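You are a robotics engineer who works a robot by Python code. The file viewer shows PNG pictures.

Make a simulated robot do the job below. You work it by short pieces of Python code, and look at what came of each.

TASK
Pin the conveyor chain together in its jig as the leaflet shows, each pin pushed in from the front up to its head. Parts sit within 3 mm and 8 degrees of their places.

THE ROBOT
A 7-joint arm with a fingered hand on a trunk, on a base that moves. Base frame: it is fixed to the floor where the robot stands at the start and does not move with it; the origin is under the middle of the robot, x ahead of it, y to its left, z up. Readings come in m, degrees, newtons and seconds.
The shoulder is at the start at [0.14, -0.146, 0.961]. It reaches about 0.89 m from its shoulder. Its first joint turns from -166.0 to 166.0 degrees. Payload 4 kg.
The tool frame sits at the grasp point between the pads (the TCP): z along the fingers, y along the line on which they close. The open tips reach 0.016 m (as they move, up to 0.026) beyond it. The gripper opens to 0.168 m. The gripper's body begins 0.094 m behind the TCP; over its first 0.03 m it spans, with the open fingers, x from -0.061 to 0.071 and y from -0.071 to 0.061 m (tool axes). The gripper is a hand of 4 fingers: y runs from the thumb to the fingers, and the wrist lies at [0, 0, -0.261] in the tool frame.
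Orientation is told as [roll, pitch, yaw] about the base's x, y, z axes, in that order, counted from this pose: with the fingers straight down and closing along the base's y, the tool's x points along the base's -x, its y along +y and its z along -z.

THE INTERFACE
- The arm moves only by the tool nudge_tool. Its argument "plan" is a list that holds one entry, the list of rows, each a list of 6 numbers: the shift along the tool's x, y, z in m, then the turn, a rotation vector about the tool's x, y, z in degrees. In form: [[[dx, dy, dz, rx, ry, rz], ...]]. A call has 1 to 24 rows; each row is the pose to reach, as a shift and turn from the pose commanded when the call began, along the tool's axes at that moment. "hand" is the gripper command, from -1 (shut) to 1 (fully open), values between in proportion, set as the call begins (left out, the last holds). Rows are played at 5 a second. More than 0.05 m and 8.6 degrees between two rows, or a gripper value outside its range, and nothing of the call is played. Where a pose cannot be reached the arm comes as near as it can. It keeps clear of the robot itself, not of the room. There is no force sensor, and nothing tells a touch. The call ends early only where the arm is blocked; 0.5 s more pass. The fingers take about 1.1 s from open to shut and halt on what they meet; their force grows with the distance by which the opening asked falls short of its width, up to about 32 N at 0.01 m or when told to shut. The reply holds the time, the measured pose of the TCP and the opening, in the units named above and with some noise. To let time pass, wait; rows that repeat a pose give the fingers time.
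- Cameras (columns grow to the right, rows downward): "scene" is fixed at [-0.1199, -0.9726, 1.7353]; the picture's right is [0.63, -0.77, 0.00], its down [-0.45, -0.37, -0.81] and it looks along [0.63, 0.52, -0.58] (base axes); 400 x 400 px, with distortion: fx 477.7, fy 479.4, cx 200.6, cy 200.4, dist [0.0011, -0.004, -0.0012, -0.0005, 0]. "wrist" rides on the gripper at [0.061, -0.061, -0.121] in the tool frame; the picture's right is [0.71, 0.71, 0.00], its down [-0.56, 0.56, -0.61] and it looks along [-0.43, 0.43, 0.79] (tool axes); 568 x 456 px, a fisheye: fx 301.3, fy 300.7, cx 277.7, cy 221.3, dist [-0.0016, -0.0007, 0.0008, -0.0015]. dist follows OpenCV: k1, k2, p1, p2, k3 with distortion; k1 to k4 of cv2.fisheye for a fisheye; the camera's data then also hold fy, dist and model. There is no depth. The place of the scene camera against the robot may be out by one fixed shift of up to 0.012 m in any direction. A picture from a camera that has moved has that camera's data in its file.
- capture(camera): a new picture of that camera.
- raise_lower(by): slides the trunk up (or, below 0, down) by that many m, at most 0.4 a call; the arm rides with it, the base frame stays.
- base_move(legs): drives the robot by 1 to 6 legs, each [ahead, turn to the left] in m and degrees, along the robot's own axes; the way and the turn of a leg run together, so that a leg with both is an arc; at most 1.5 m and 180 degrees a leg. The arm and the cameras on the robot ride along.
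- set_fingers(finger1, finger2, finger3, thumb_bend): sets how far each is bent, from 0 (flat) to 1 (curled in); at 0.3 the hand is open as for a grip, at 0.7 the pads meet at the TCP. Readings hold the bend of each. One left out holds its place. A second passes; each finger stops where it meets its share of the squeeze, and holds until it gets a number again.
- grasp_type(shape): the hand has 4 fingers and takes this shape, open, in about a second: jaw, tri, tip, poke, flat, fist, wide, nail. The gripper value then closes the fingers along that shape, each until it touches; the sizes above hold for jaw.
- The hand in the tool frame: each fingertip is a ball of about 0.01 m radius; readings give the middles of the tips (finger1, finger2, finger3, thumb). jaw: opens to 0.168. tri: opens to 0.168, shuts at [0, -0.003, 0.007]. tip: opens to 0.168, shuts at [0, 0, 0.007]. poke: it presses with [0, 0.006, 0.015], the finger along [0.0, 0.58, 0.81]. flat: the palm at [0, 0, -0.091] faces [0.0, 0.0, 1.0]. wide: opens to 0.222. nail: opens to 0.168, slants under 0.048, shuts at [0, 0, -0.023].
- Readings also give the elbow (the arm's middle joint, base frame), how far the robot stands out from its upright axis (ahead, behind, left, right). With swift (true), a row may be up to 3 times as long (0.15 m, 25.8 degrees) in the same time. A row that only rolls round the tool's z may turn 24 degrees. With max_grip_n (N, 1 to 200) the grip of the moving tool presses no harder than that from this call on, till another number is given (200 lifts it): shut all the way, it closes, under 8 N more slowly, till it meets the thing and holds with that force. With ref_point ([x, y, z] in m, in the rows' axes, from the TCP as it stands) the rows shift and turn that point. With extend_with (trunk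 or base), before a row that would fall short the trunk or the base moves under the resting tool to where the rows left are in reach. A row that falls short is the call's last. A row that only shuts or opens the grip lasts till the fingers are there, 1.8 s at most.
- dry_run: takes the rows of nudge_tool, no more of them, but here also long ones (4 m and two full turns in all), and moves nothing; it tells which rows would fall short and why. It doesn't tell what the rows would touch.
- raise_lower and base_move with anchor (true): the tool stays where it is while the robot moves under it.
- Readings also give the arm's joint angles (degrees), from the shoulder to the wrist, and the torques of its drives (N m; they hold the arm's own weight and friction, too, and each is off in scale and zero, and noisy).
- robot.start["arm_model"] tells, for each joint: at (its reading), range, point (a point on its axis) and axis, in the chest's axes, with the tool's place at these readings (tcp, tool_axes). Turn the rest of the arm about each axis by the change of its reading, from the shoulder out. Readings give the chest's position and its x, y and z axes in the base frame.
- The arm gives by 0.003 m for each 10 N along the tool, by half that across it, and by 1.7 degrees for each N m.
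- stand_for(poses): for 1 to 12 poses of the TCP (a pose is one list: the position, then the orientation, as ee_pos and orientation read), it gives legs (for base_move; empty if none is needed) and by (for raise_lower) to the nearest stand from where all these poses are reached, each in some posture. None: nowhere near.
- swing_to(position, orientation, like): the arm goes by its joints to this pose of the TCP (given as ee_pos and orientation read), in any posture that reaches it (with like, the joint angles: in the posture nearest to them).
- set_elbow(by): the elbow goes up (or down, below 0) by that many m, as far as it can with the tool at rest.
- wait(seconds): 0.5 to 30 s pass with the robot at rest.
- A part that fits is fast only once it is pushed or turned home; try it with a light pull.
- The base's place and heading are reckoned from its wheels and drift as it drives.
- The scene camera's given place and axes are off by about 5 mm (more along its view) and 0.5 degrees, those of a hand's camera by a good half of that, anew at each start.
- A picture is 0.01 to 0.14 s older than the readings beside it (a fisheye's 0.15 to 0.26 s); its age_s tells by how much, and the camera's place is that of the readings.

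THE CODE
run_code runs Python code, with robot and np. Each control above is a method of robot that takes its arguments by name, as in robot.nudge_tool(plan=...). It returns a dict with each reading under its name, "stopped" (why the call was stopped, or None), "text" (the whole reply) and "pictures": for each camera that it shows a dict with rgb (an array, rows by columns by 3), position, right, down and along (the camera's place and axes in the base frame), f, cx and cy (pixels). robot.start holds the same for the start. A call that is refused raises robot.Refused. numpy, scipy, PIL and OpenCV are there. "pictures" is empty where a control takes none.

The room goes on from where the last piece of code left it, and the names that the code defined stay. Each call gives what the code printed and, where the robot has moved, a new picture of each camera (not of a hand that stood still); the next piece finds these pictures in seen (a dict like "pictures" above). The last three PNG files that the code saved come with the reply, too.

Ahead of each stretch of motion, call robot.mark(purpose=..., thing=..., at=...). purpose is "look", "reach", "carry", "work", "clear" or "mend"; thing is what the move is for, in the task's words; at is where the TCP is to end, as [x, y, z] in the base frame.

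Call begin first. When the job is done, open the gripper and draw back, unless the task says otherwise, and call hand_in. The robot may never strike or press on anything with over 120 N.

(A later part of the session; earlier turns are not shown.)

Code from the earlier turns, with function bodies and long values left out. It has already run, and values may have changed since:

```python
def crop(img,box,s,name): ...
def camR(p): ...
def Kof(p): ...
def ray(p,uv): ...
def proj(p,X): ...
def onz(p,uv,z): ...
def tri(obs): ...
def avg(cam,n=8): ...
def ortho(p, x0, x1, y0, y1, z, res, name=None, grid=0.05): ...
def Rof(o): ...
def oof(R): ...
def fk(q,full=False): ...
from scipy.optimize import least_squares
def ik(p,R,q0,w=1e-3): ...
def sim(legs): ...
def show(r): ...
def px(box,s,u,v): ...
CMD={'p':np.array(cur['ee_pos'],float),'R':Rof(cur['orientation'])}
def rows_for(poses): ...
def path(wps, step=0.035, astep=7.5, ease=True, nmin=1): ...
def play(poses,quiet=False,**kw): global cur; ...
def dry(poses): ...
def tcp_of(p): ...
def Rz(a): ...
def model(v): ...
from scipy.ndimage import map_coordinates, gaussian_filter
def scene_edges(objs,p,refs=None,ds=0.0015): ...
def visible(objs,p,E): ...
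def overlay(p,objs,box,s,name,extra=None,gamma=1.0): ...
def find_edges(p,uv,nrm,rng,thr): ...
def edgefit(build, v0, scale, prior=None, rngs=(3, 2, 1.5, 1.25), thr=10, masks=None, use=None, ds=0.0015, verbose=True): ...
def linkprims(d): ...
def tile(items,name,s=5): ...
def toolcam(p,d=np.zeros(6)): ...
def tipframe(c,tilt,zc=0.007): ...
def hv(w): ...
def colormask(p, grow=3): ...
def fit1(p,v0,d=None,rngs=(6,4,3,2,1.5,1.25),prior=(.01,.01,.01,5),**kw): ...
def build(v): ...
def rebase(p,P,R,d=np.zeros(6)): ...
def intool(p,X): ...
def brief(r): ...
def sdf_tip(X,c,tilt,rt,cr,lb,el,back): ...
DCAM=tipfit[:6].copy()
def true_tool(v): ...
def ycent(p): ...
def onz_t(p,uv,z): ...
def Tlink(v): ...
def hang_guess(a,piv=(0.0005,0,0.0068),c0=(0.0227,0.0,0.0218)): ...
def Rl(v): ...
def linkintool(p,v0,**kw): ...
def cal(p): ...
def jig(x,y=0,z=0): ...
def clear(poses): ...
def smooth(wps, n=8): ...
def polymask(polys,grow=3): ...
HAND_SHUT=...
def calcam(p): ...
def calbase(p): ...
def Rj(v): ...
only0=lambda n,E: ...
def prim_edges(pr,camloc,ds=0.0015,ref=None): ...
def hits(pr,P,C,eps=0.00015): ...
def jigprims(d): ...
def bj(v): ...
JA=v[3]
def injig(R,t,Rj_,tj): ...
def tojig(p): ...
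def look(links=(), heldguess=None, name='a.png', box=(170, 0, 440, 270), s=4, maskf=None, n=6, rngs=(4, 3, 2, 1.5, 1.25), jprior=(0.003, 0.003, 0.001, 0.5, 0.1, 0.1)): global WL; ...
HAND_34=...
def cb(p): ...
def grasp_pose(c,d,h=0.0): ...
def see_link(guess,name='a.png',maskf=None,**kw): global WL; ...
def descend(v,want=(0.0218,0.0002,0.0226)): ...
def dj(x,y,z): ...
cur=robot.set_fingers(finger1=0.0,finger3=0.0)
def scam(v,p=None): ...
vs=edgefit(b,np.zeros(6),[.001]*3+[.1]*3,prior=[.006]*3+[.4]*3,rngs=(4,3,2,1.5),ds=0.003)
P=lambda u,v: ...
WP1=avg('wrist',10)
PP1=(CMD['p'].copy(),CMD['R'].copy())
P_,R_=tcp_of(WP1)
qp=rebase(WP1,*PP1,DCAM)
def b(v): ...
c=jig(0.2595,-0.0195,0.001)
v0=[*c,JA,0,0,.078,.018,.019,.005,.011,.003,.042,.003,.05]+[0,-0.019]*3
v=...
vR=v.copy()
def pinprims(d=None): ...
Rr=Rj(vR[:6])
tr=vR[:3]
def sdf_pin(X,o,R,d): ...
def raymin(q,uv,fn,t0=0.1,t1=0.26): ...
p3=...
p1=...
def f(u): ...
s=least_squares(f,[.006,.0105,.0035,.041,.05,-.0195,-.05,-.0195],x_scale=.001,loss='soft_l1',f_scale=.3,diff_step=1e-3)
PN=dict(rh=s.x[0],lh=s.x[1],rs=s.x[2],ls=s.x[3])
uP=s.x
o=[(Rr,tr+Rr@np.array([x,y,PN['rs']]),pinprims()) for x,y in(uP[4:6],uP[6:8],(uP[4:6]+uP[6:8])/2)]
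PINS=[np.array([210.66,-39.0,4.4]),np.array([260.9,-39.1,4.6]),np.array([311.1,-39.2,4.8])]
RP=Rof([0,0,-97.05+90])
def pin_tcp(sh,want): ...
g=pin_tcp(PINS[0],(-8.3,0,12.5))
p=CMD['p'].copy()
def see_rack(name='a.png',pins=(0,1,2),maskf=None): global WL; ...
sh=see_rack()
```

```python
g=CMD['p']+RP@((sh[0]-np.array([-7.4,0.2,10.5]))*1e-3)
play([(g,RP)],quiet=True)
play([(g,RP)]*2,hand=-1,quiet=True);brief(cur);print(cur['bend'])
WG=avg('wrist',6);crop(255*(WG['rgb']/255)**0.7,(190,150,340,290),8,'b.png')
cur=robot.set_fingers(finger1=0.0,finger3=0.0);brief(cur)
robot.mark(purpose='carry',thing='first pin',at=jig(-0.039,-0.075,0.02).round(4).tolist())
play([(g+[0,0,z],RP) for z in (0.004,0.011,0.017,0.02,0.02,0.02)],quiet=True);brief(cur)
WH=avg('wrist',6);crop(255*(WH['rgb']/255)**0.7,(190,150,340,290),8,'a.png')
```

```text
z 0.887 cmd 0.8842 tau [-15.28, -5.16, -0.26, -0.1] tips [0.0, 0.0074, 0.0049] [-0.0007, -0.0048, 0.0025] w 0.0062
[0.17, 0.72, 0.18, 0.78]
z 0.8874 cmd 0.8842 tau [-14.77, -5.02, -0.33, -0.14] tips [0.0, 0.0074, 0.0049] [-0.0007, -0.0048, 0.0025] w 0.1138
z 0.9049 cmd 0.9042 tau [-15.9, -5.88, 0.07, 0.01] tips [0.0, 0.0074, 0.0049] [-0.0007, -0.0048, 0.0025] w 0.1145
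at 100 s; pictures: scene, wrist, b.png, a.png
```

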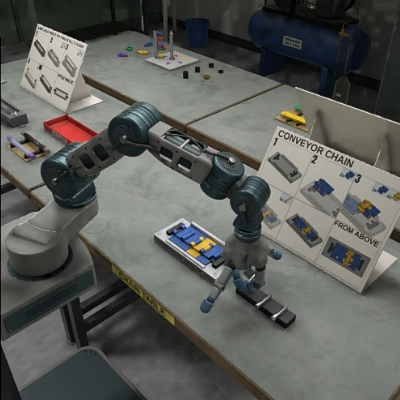

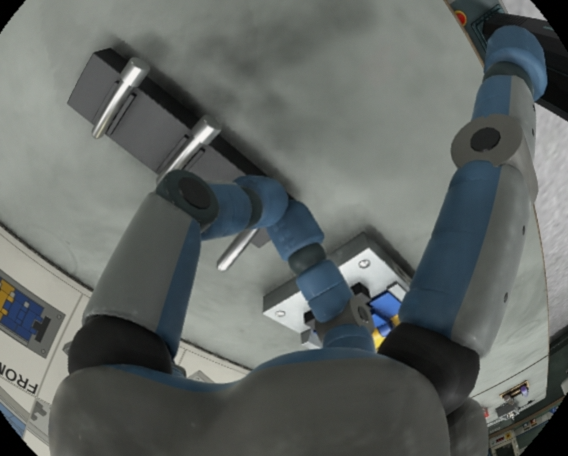

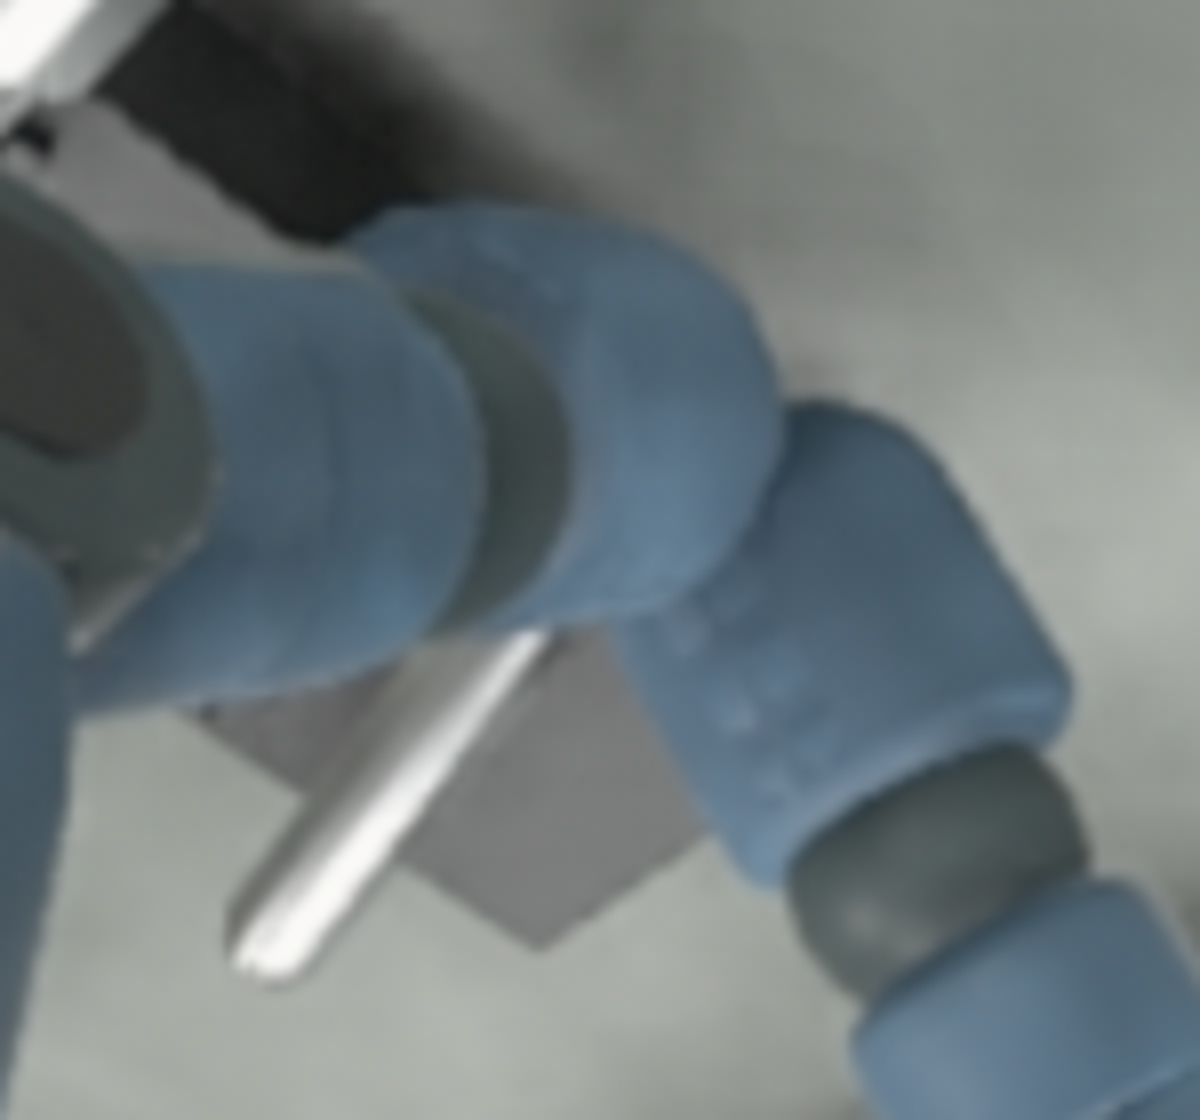

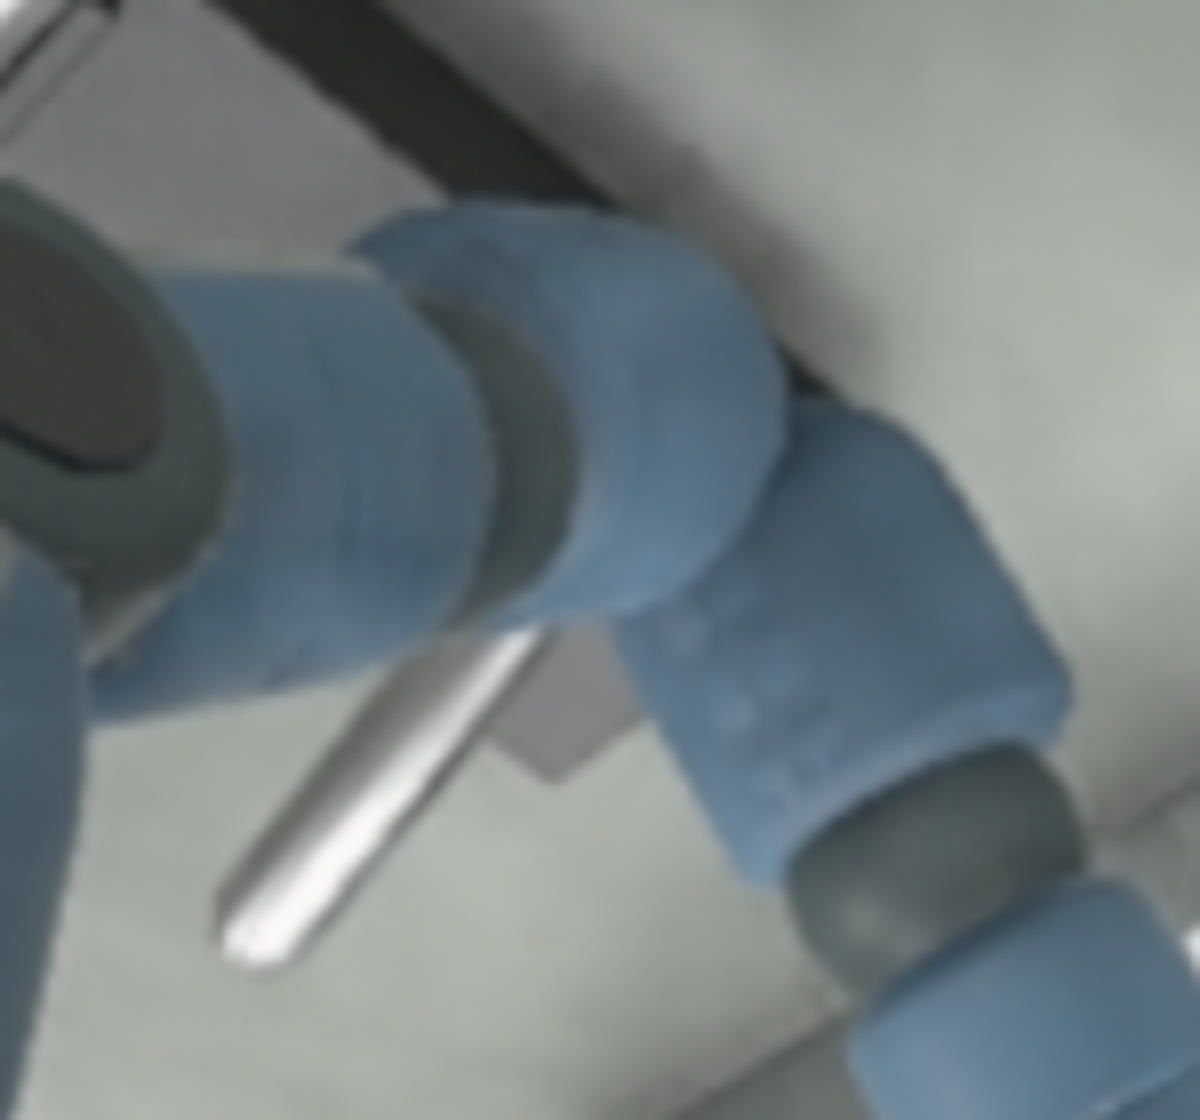

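```python
SH=avg('scene',10);crop(255*(SH['rgb']/255)**0.7,(205,255,285,320),14,'b.png')
crop(255*(WH['rgb']/255)**0.8,(208,218,272,282),16,'a.png')
qh=toolcam(WH,DCAM)
def pinR(pitch,yaw):
    # pin axis (local y) along tool -x; pitch>0 = tip up (tool -z); yaw>0 = tip toward tool +y
    a=np.array([-np.cos(np.radians(pitch))*np.cos(np.radians(yaw)),np.cos(np.radians(pitch))*np.sin(np.radians(yaw)),-np.sin(np.radians(pitch))])
    x=np.cross(a,[0,0,-1.]);x/=np.linalg.norm(x);return np.array([x,a,np.cross(x,a)]).T
pts=[px((190,150),8,*u) for u in [(385,675),(320,755),(255,840),(218,895),(214,925),(228,955),(260,972),(295,960),(320,925),(400,825),(480,725),(545,645)]]
def fitpin(q,pts,u0,pri):
    def f(u):
        R=pinR(u[3],u[4]);return np.r_[raymin(q,pts,lambda X:sdf_pin(X,u[:3]*1e-3,R,PN))*1e3,0.1*(u-u0)/pri]
    s=least_squares(f,np.array(u0,float)+1e-3,loss='soft_l1',f_scale=.2,diff_step=None,x_scale=1.0,jac='3-point');u=s.x
    R=pinR(u[3],u[4]);print('shoulder',u[:3].round(2),'pitch,yaw',u[3:].round(2),'tip',(u[:3]+R[:,1]*PN['ls']*1e3).round(2),'res',s.fun[:len(pts)].round(2));return u
for p0 in (0,15,30):
    u=fitpin(qh,pts,np.array([-7.4,0.5,10.5,p0,0]),np.array([5,1.0,5,30,10]))
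```

```text
shoulder [-1.01 -5.79  1.38] pitch,yaw [13.6   6.86] tip [-40.64  -1.02  -8.28] res [-0.36 -0.12 -0.04 -0.01  0.02 -0.14  0.04  0.17 -0.36 -0.25 -0.15 -0.03]
shoulder [-9.02 -0.37 11.02] pitch,yaw [16.77  5.  ] tip [-48.18   3.05  -0.82] res [ 0.02  0.19  0.18 -0.03 -0.07 -0.27  0.11  0.3  -0.07 -0.04 -0.02  0.04]
shoulder [-7.08 -0.01 13.27] pitch,yaw [28.17  0.31] tip [-43.27   0.18  -6.11] res [-0.07  0.08  0.04  0.   -0.13 -0.03 -0.01  0.3  -0.21 -0.11 -0.03  0.07]
at 100 s; pictures: b.png, a.png
```

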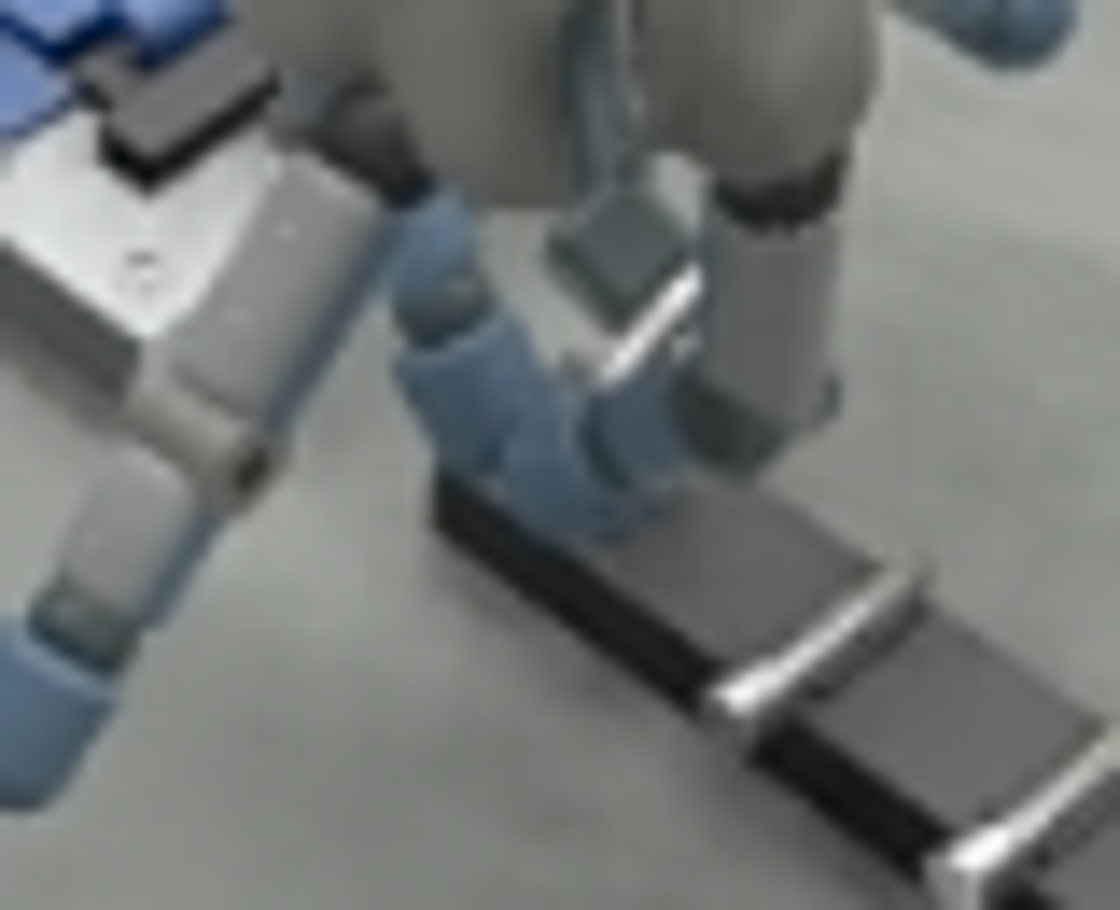

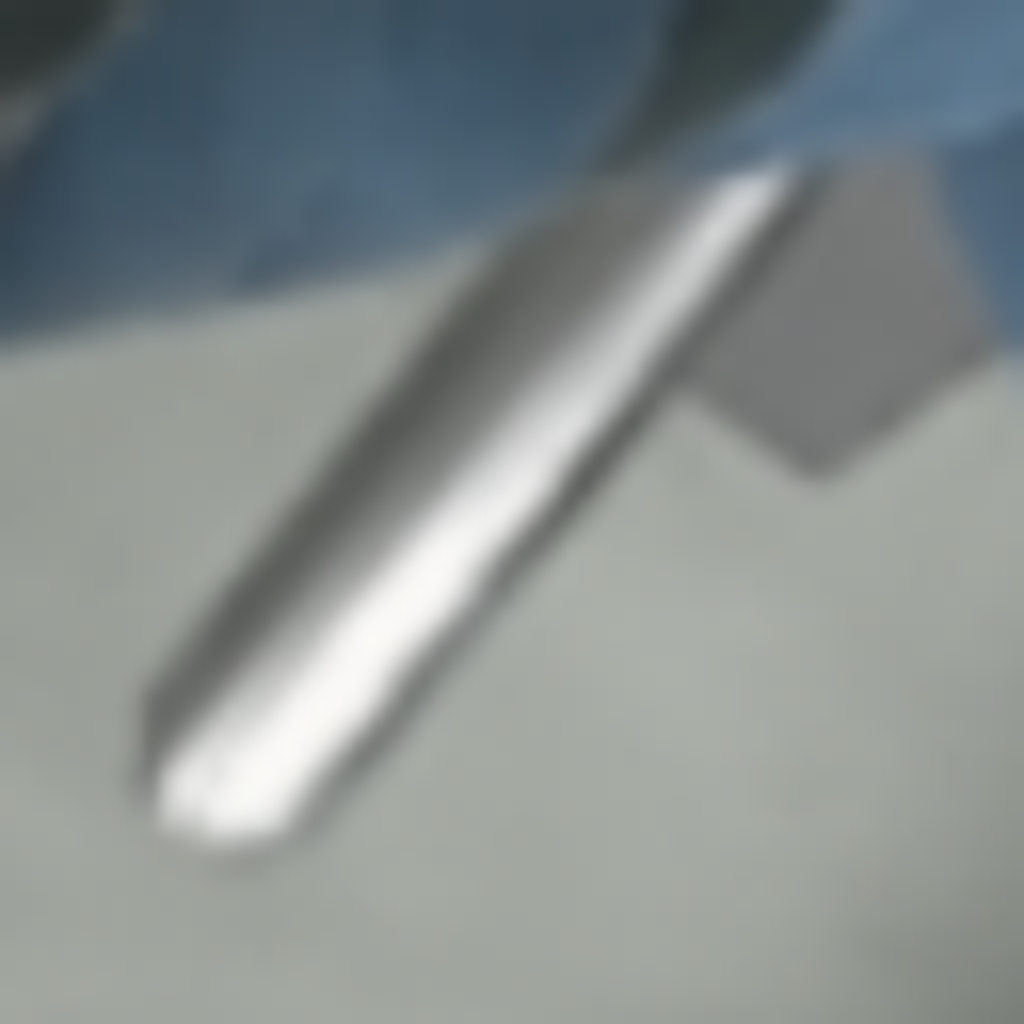

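```python
SH=avg('scene',30);SHc=scam(vs,SH)
I=SH['rgb'].mean(2)
def ridge(I,a,b,n=10,w=2.0):
    a=np.array(a,float);b=np.array(b,float);t=(b-a)/np.linalg.norm(b-a);nr=np.array([-t[1],t[0]]);out=[]
    for s_ in np.linspace(0,1,n):
        c=a+s_*(b-a);o=np.linspace(-w,w,41);U=c+o[:,None]*nr;g_=map_coordinates(I,[U[:,1],U[:,0]],order=3);g_=np.maximum(g_-(g_.max()*0.6+g_.min()*0.4),0);out.append(c+nr*(g_@o)/g_.sum())
    return np.array(out)
B=lambda u,v:px((205,255),14,u,v)
rh_=ridge(I,B(615,372),B(688,285));r2=ridge(I,B(785,668),B(880,593))
def line_res(q,pts,o,a):
    uv=proj(q,[o,o+a*0.04]);t=uv[1]-uv[0];t/=np.linalg.norm(t);return (pts-uv[0])@np.array([-t[1],t[0]])
a2=Rr[:,1];o2=jig(*(PINS[1]*1e-3+[0.0004,-0.0003,-0.0005]));print('ref',line_res(SHc,r2,o2,a2).round(2))
off=line_res(SHc,r2,o2,a2).mean()
pts=[px((208,218),16,*u) for u in [(485,245),(420,335),(340,440),(260,545),(200,625),(148,695),(133,770),(150,830),(215,868),(280,858),(340,800),(420,700),(500,600),(580,495),(660,395),(740,290)]]
Pc,Rc=CMD['p']+[0,0,0.0005],CMD['R']
def f(u):
    R=pinR(u[3],u[4])
    return np.r_[raymin(qh,pts,lambda X:sdf_pin(X,u[:3]*1e-3,R,PN))*1e3,0.7*(line_res(SHc,rh_,Pc+Rc@u[:3]*1e-3,Rc@R[:,1])-off-u[5]),0.1*(u[:3]-[-7,0.8,10])/[6,2,8],0.1*u[5]/0.4]
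for p0 in (10,28):
    s=least_squares(f,[-7,.5,10,p0,1,0.01],loss='soft_l1',f_scale=.2,jac='3-point',diff_step=1e-2);u=s.x;R=pinR(u[3],u[4]);print(u.round(2),'tip',(u[:3]+R[:,1]*PN['ls']*1e3).round(2),s.cost,s.fun.round(2))
ob=[(Rc@R,Pc+Rc@u[:3]*1e-3,pinprims())]
overlay(SHc,ob,(225,260,275,310),20,'b.png',gamma=0.7)
overlay(qh,[(R,u[:3]*1e-3,pinprims())],(200,170,320,285),9,'a.png',gamma=0.7)
```

```text
ref [-1.16 -1.13 -1.13 -1.05 -0.99 -0.99 -1.03 -1.07 -1.05 -1.09]
[-2.71 -3.61  5.74 21.17  3.66  0.04] tip [-40.92  -1.16  -9.09] 0.13986987038801058 [ 0.15  0.05  0.04  0.04  0.02 -0.   -0.01 -0.03 -0.1   0.32 -0.03  0.02  0.07  0.02  0.06 -0.   -0.21 -0.14 -0.1  -0.04 -0.02  0.03  0.07  0.1
  0.11  0.17  0.07 -0.22 -0.05  0.01]
[-3.02 -3.06  7.05 23.91  2.49  0.04] tip [-40.52  -1.42  -9.59] 0.14277679837164597 [ 0.17  0.06  0.05  0.04  0.02 -0.01 -0.03 -0.02 -0.1   0.31 -0.04  0.01  0.07  0.02  0.06  0.01 -0.22 -0.15 -0.1  -0.04 -0.02  0.03  0.07  0.11
  0.12  0.18  0.07 -0.19 -0.04  0.01]
at 100 s; pictures: b.png, a.png
```

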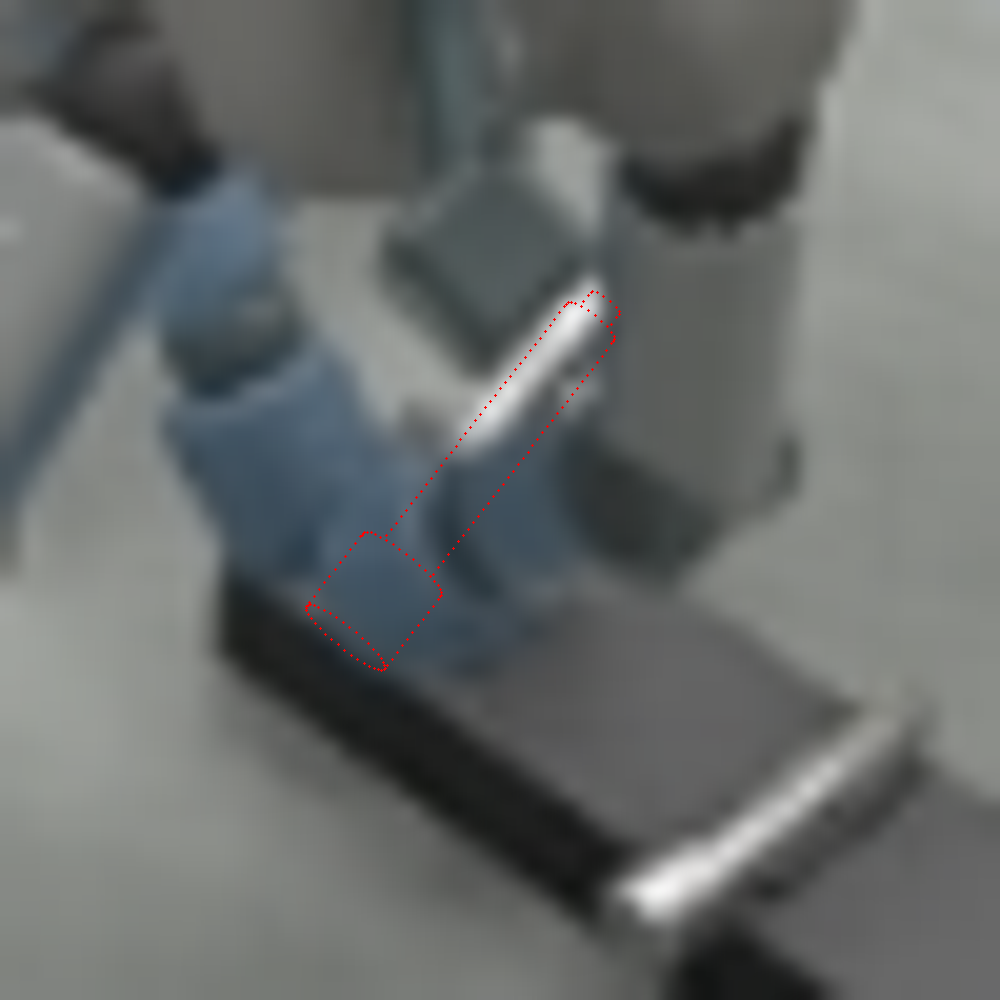

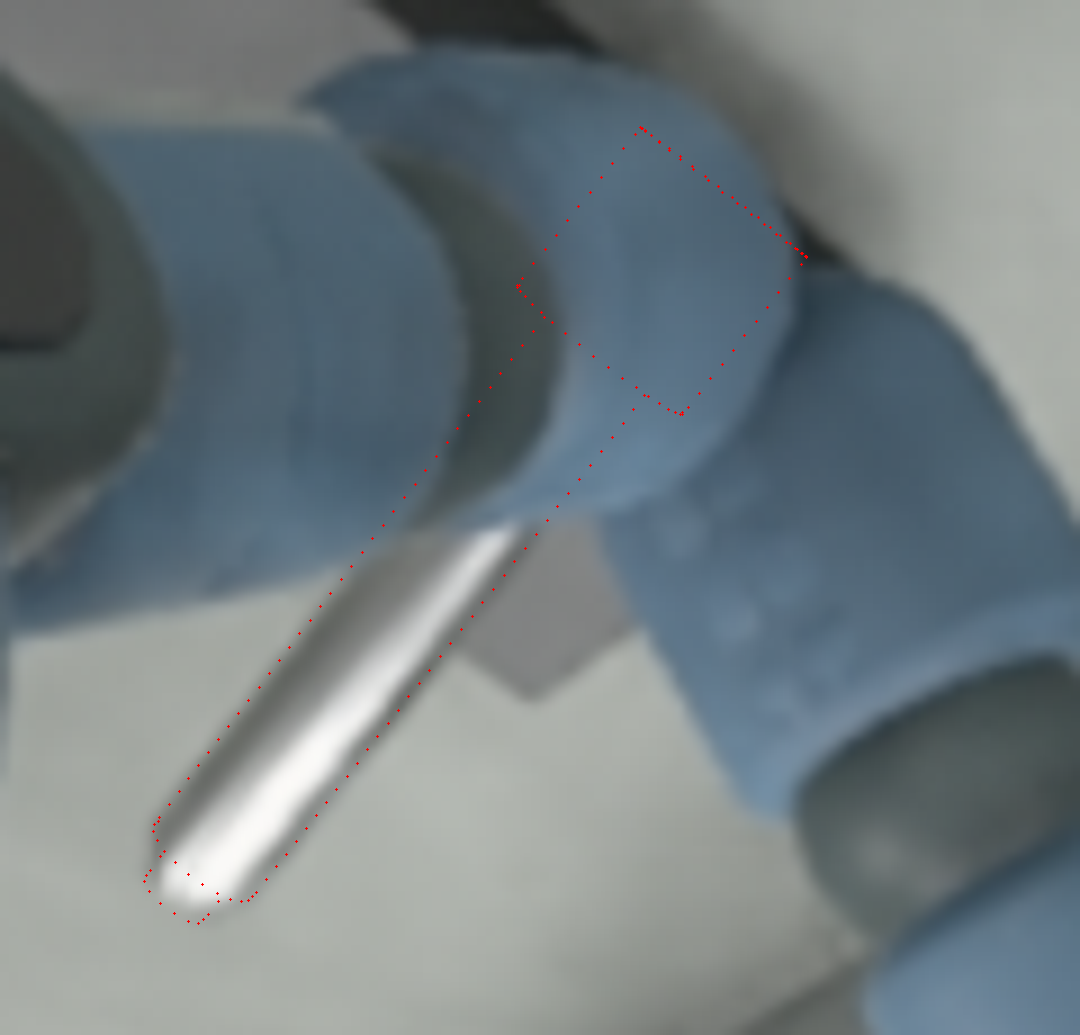

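```python
robot.mark(purpose='mend',thing='first pin',at=(g+[0,0,0.008]).round(4).tolist())
gp=g.copy()
play([(gp+[0,0,z],RP) for z in (0.014,0.007,0.0035,0.003)],quiet=True);brief(cur)
WG2=avg('wrist',4)
play([(gp+[0,0,z],RP) for z in (0.003,0.005,0.008,0.008,0.008)],hand=hv(0.018),quiet=True);brief(cur)
sh=see_rack(maskf=HAND_SHUT)
crop(255*(WG2['rgb']/255)**0.7,(190,150,340,290),6,'b.png')
```

```text
z 0.889 cmd 0.8872 tau [-15.23, -4.94, -0.07, -0.26] tips [0.0, 0.0074, 0.0049] [-0.0007, -0.0048, 0.0025] w 0.1145
z 0.8932 cmd 0.8922 tau [-15.78, -5.78, 0.13, 0.01] tips [-0.0003, 0.0186, 0.0061] [0.0009, -0.0179, 0.0067] w 0.0187
n [283] rms px 0.136 med 0.076
rack shift [ 0.28 -0.09 -0.89] [-0.11  0.18  0.15]
shoulders in tool [[  -7.69    0.38   18.91]
 [  -7.23  -49.82   18.82]
 [  -6.76 -100.03   18.73]]
at 103 s; pictures: scene, wrist, a.png, b.png
```

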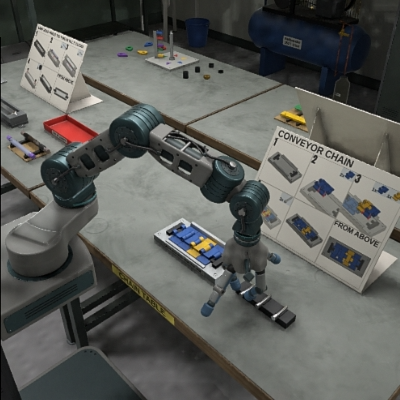

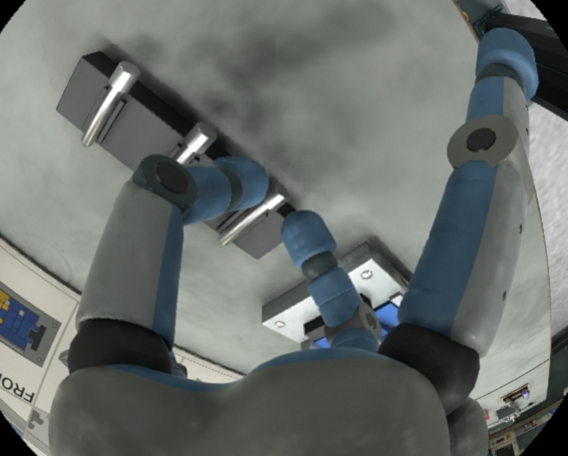

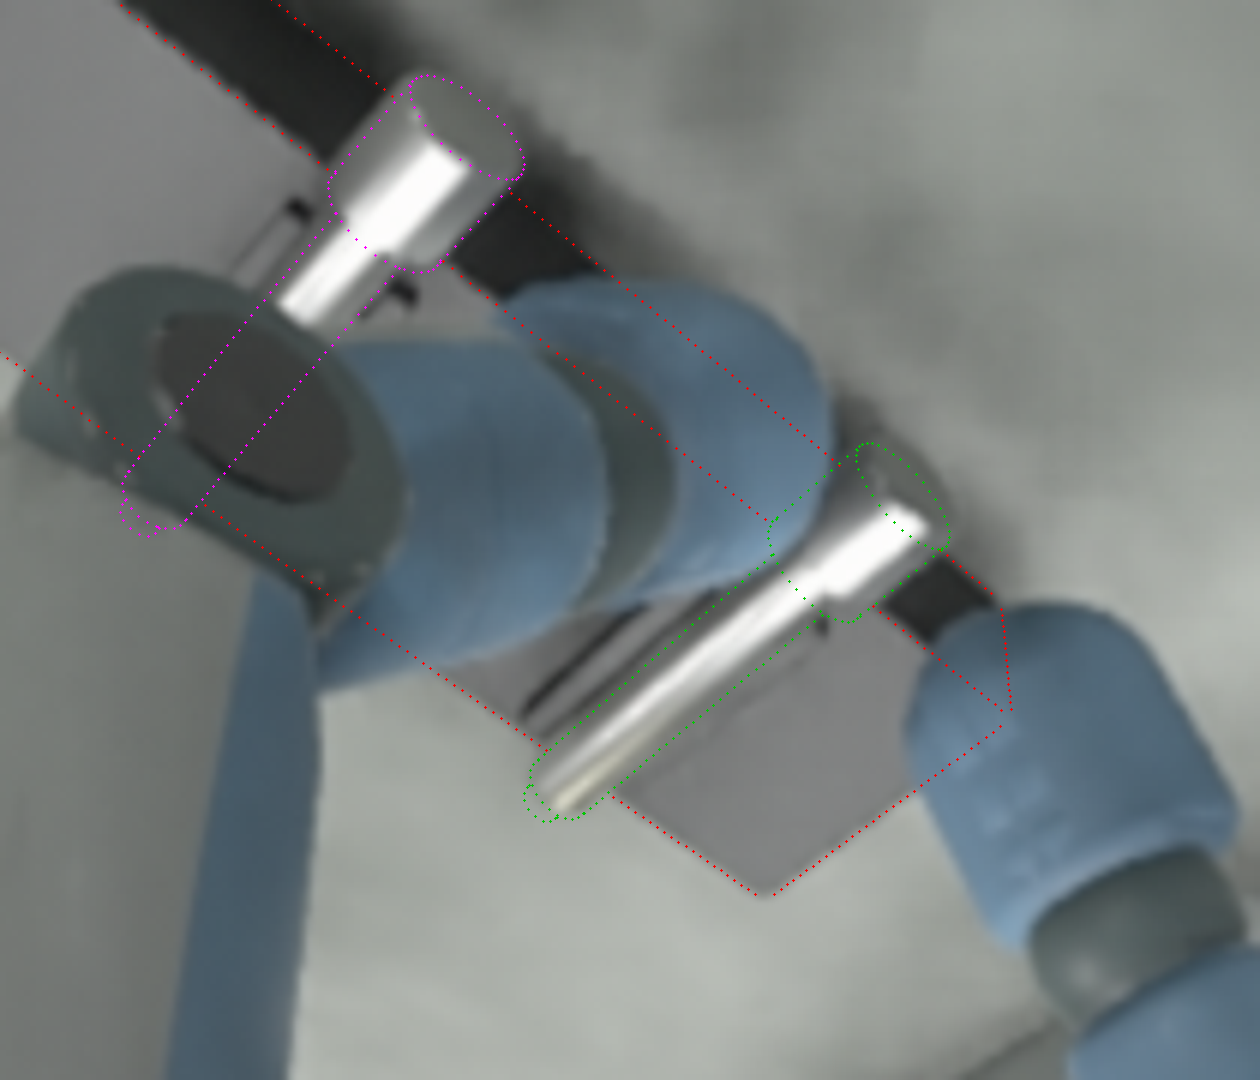

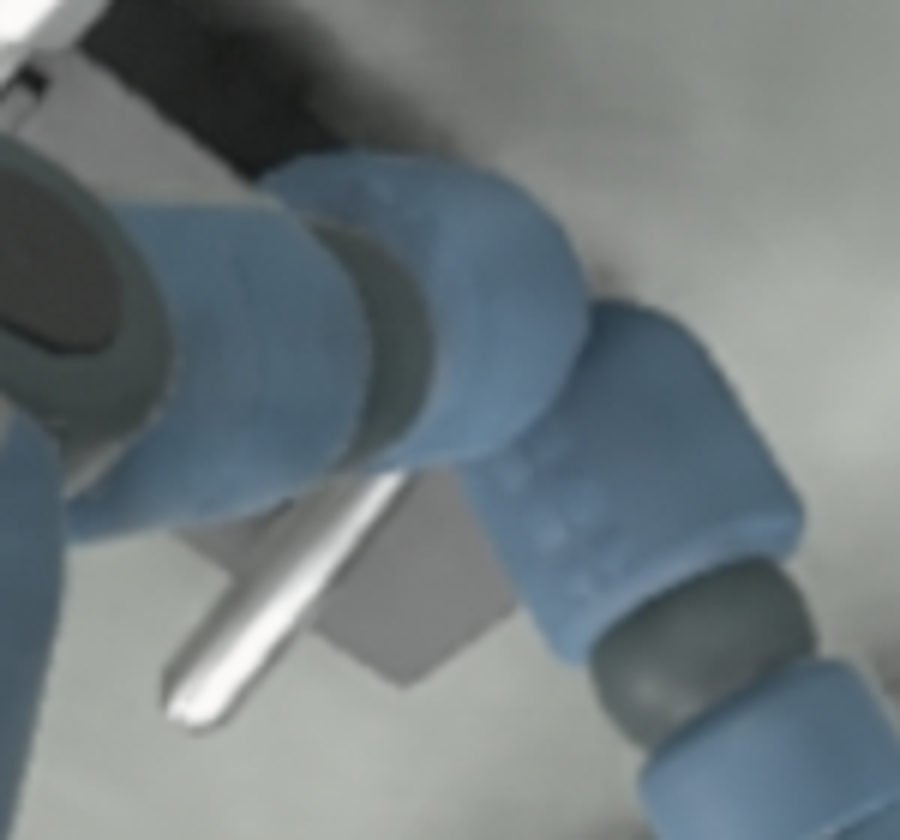

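```python
robot.mark(purpose='reach',thing='first pin',at=CMD['p'].round(4).tolist())
play([(CMD['p'],RP)]*2,hand=-1,max_grip_n=6,quiet=True);brief(cur);print(cur['bend'],cur['clock'])
WG3=avg('wrist',6)
def pinview(W,name='a.png',us=()):
    q=toolcam(W,DCAM);overlay(q,[(pinR(u[3],u[4]),np.array(u[:3])*1e-3,pinprims()) for u in us],(200,160,320,285),9,name,gamma=0.7)
pinview(WG3,us=[(-6.7,0.4,18.9,0,0)])
```

```text
z 0.8932 cmd 0.8922 tau [-15.93, -5.53, 0.09, 0.08] tips [-0.0004, 0.0073, 0.0056] [0.0001, -0.0043, 0.0059] w 0.0
[0.11, 0.7, 0.1, 0.7] 104.8
at 105 s; pictures: scene, wrist, a.png
```

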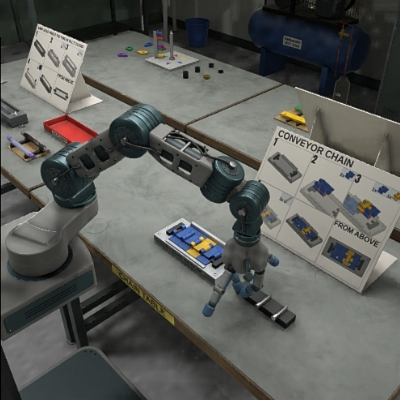

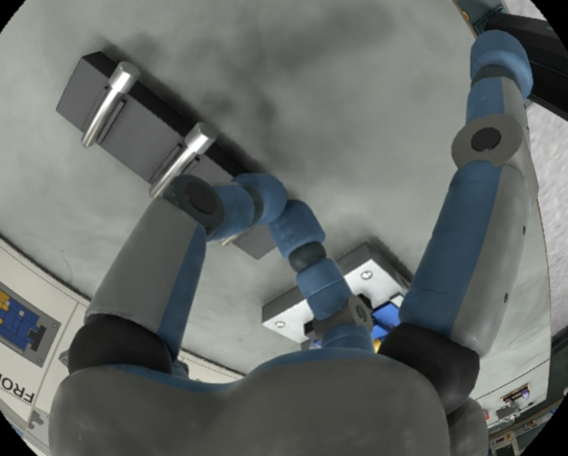

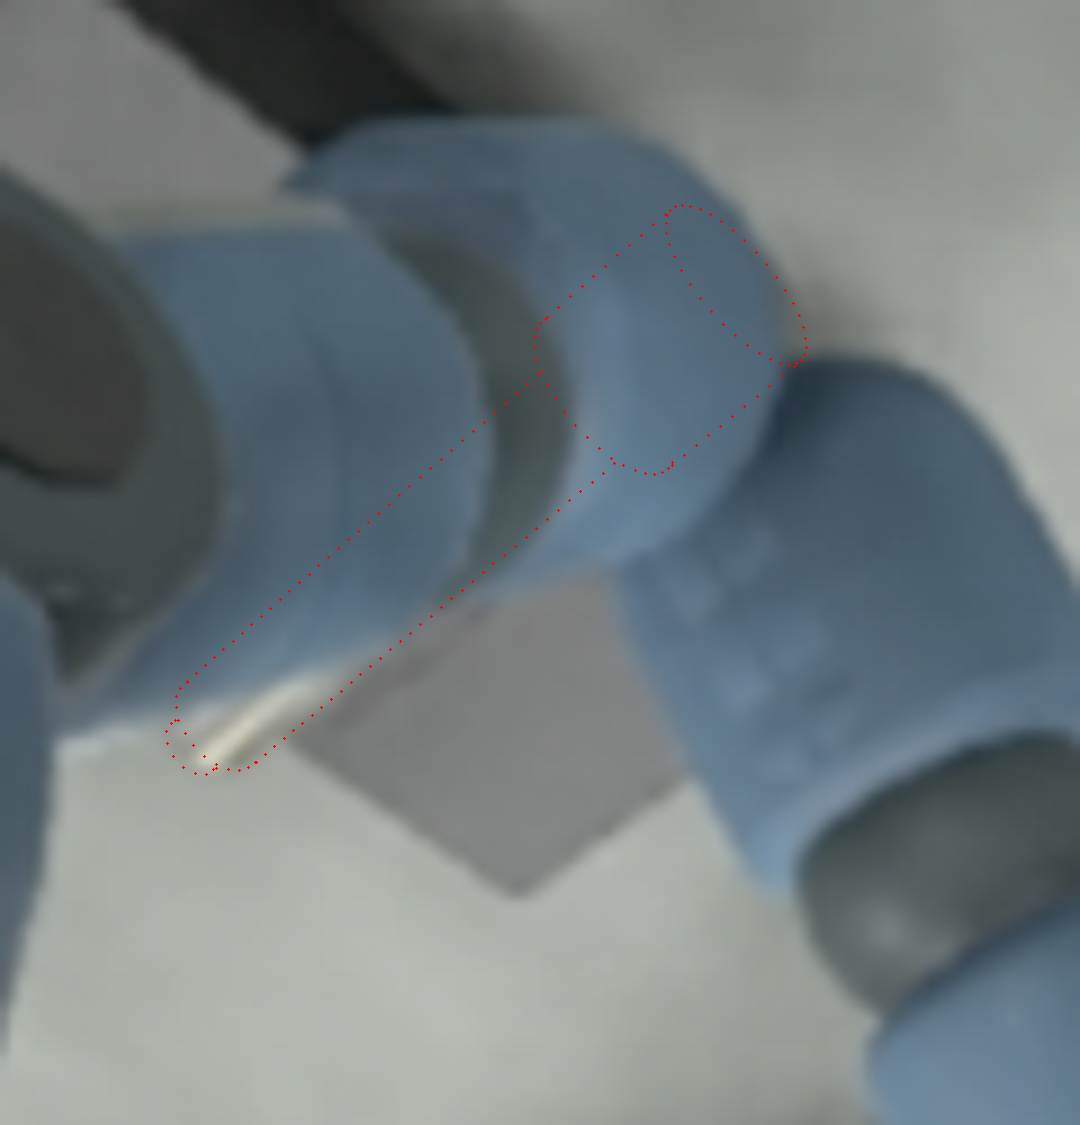

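```python
p=CMD['p'].copy()
play([(p+[0,0,z],RP) for z in (0.004,0.008,0.008,0.008)],quiet=True);brief(cur);print(cur['bend'],cur['clock'])
WG4=avg('wrist',6)
pinview(WG4,us=[(-6.7,0.4,18.9,0,0),(-6.7,0.4,26.9,0,0)])
```

```text
z 0.902 cmd 0.9002 tau [-15.87, -5.65, 0.11, 0.05] tips [-0.0004, 0.0073, 0.0056] [0.0001, -0.0043, 0.0059] w 0.0
[0.27, 0.7, 0.27, 0.7] 106.0
at 106 s; pictures: scene, wrist, a.png
```

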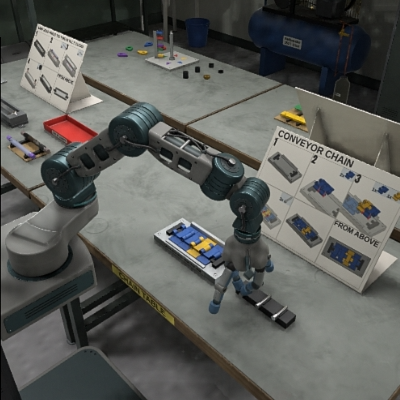

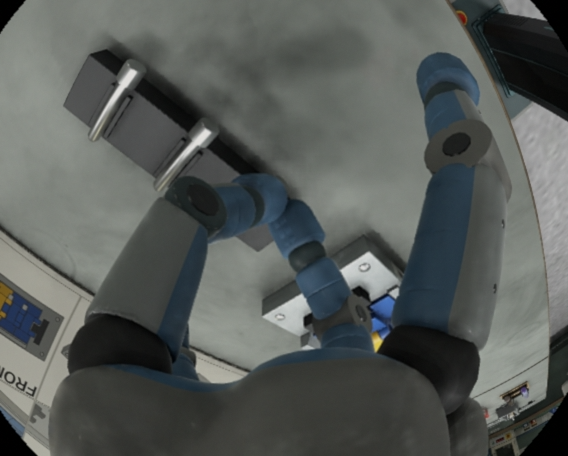

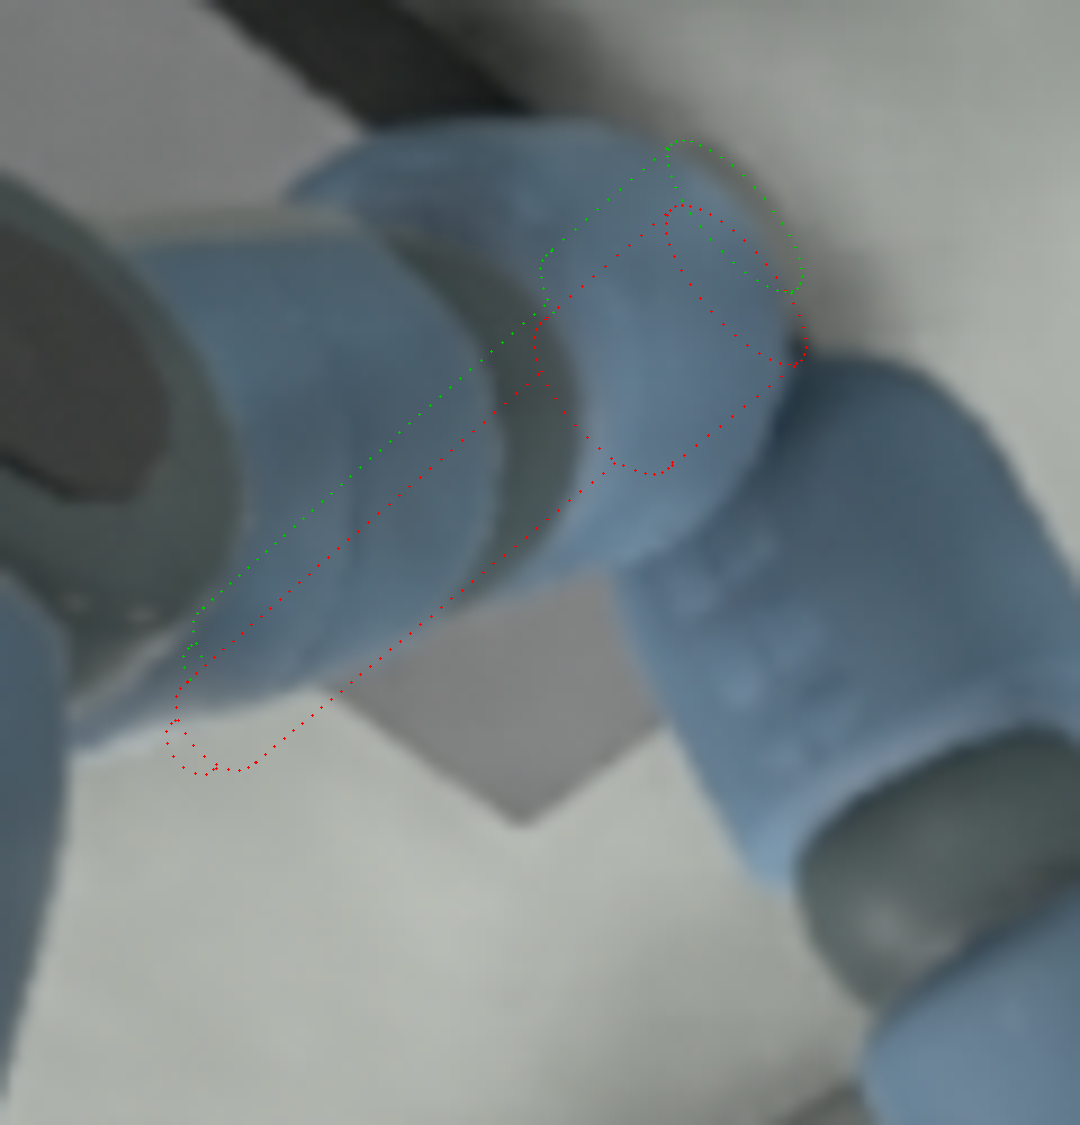

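```python
g=p+RP@(np.array([-6.7+5.8,0.4-1.1,18.9-16.8])*1e-3)
robot.mark(purpose='mend',thing='first pin',at=g.round(4).tolist())
play([(g+[0,0,z],RP) for z in (0.009,0.005,0.001,0,0,0)],hand=hv(0.018),quiet=True);brief(cur)
sh=see_rack(maskf=HAND_SHUT,name='b.png')
play([(g,RP)]*2,hand=-1,max_grip_n=200,quiet=True);brief(cur);print(cur['bend'],cur['clock'])
WG5=avg('wrist',6)
pinview(WG5,us=[(sh[0][0]+1,sh[0][1],sh[0][2],0,0)])
```

```text
z 0.8917 cmd 0.8901 tau [-16.32, -5.57, 0.09, -0.01] tips [0.001, 0.0185, 0.007] [0.0003, -0.0181, 0.0065] w 0.0157
n [284] rms px 0.129 med 0.064
rack shift [-0.16 -0.19 -0.07] [-0.09  0.14  0.21]
shoulders in tool [[ -6.68   1.52  16.02]
 [ -6.24 -48.69  15.89]
 [ -5.79 -98.89  15.75]]
z 0.8908 cmd 0.8901 tau [-15.8, -5.55, 0.0, -0.05] tips [0.0005, 0.0061, 0.0065] [0.0004, -0.0067, 0.0063] w 0.0001
[0.09, 0.71, 0.08, 0.7] 108.6
at 109 s; pictures: scene, wrist, b.png, a.png
```

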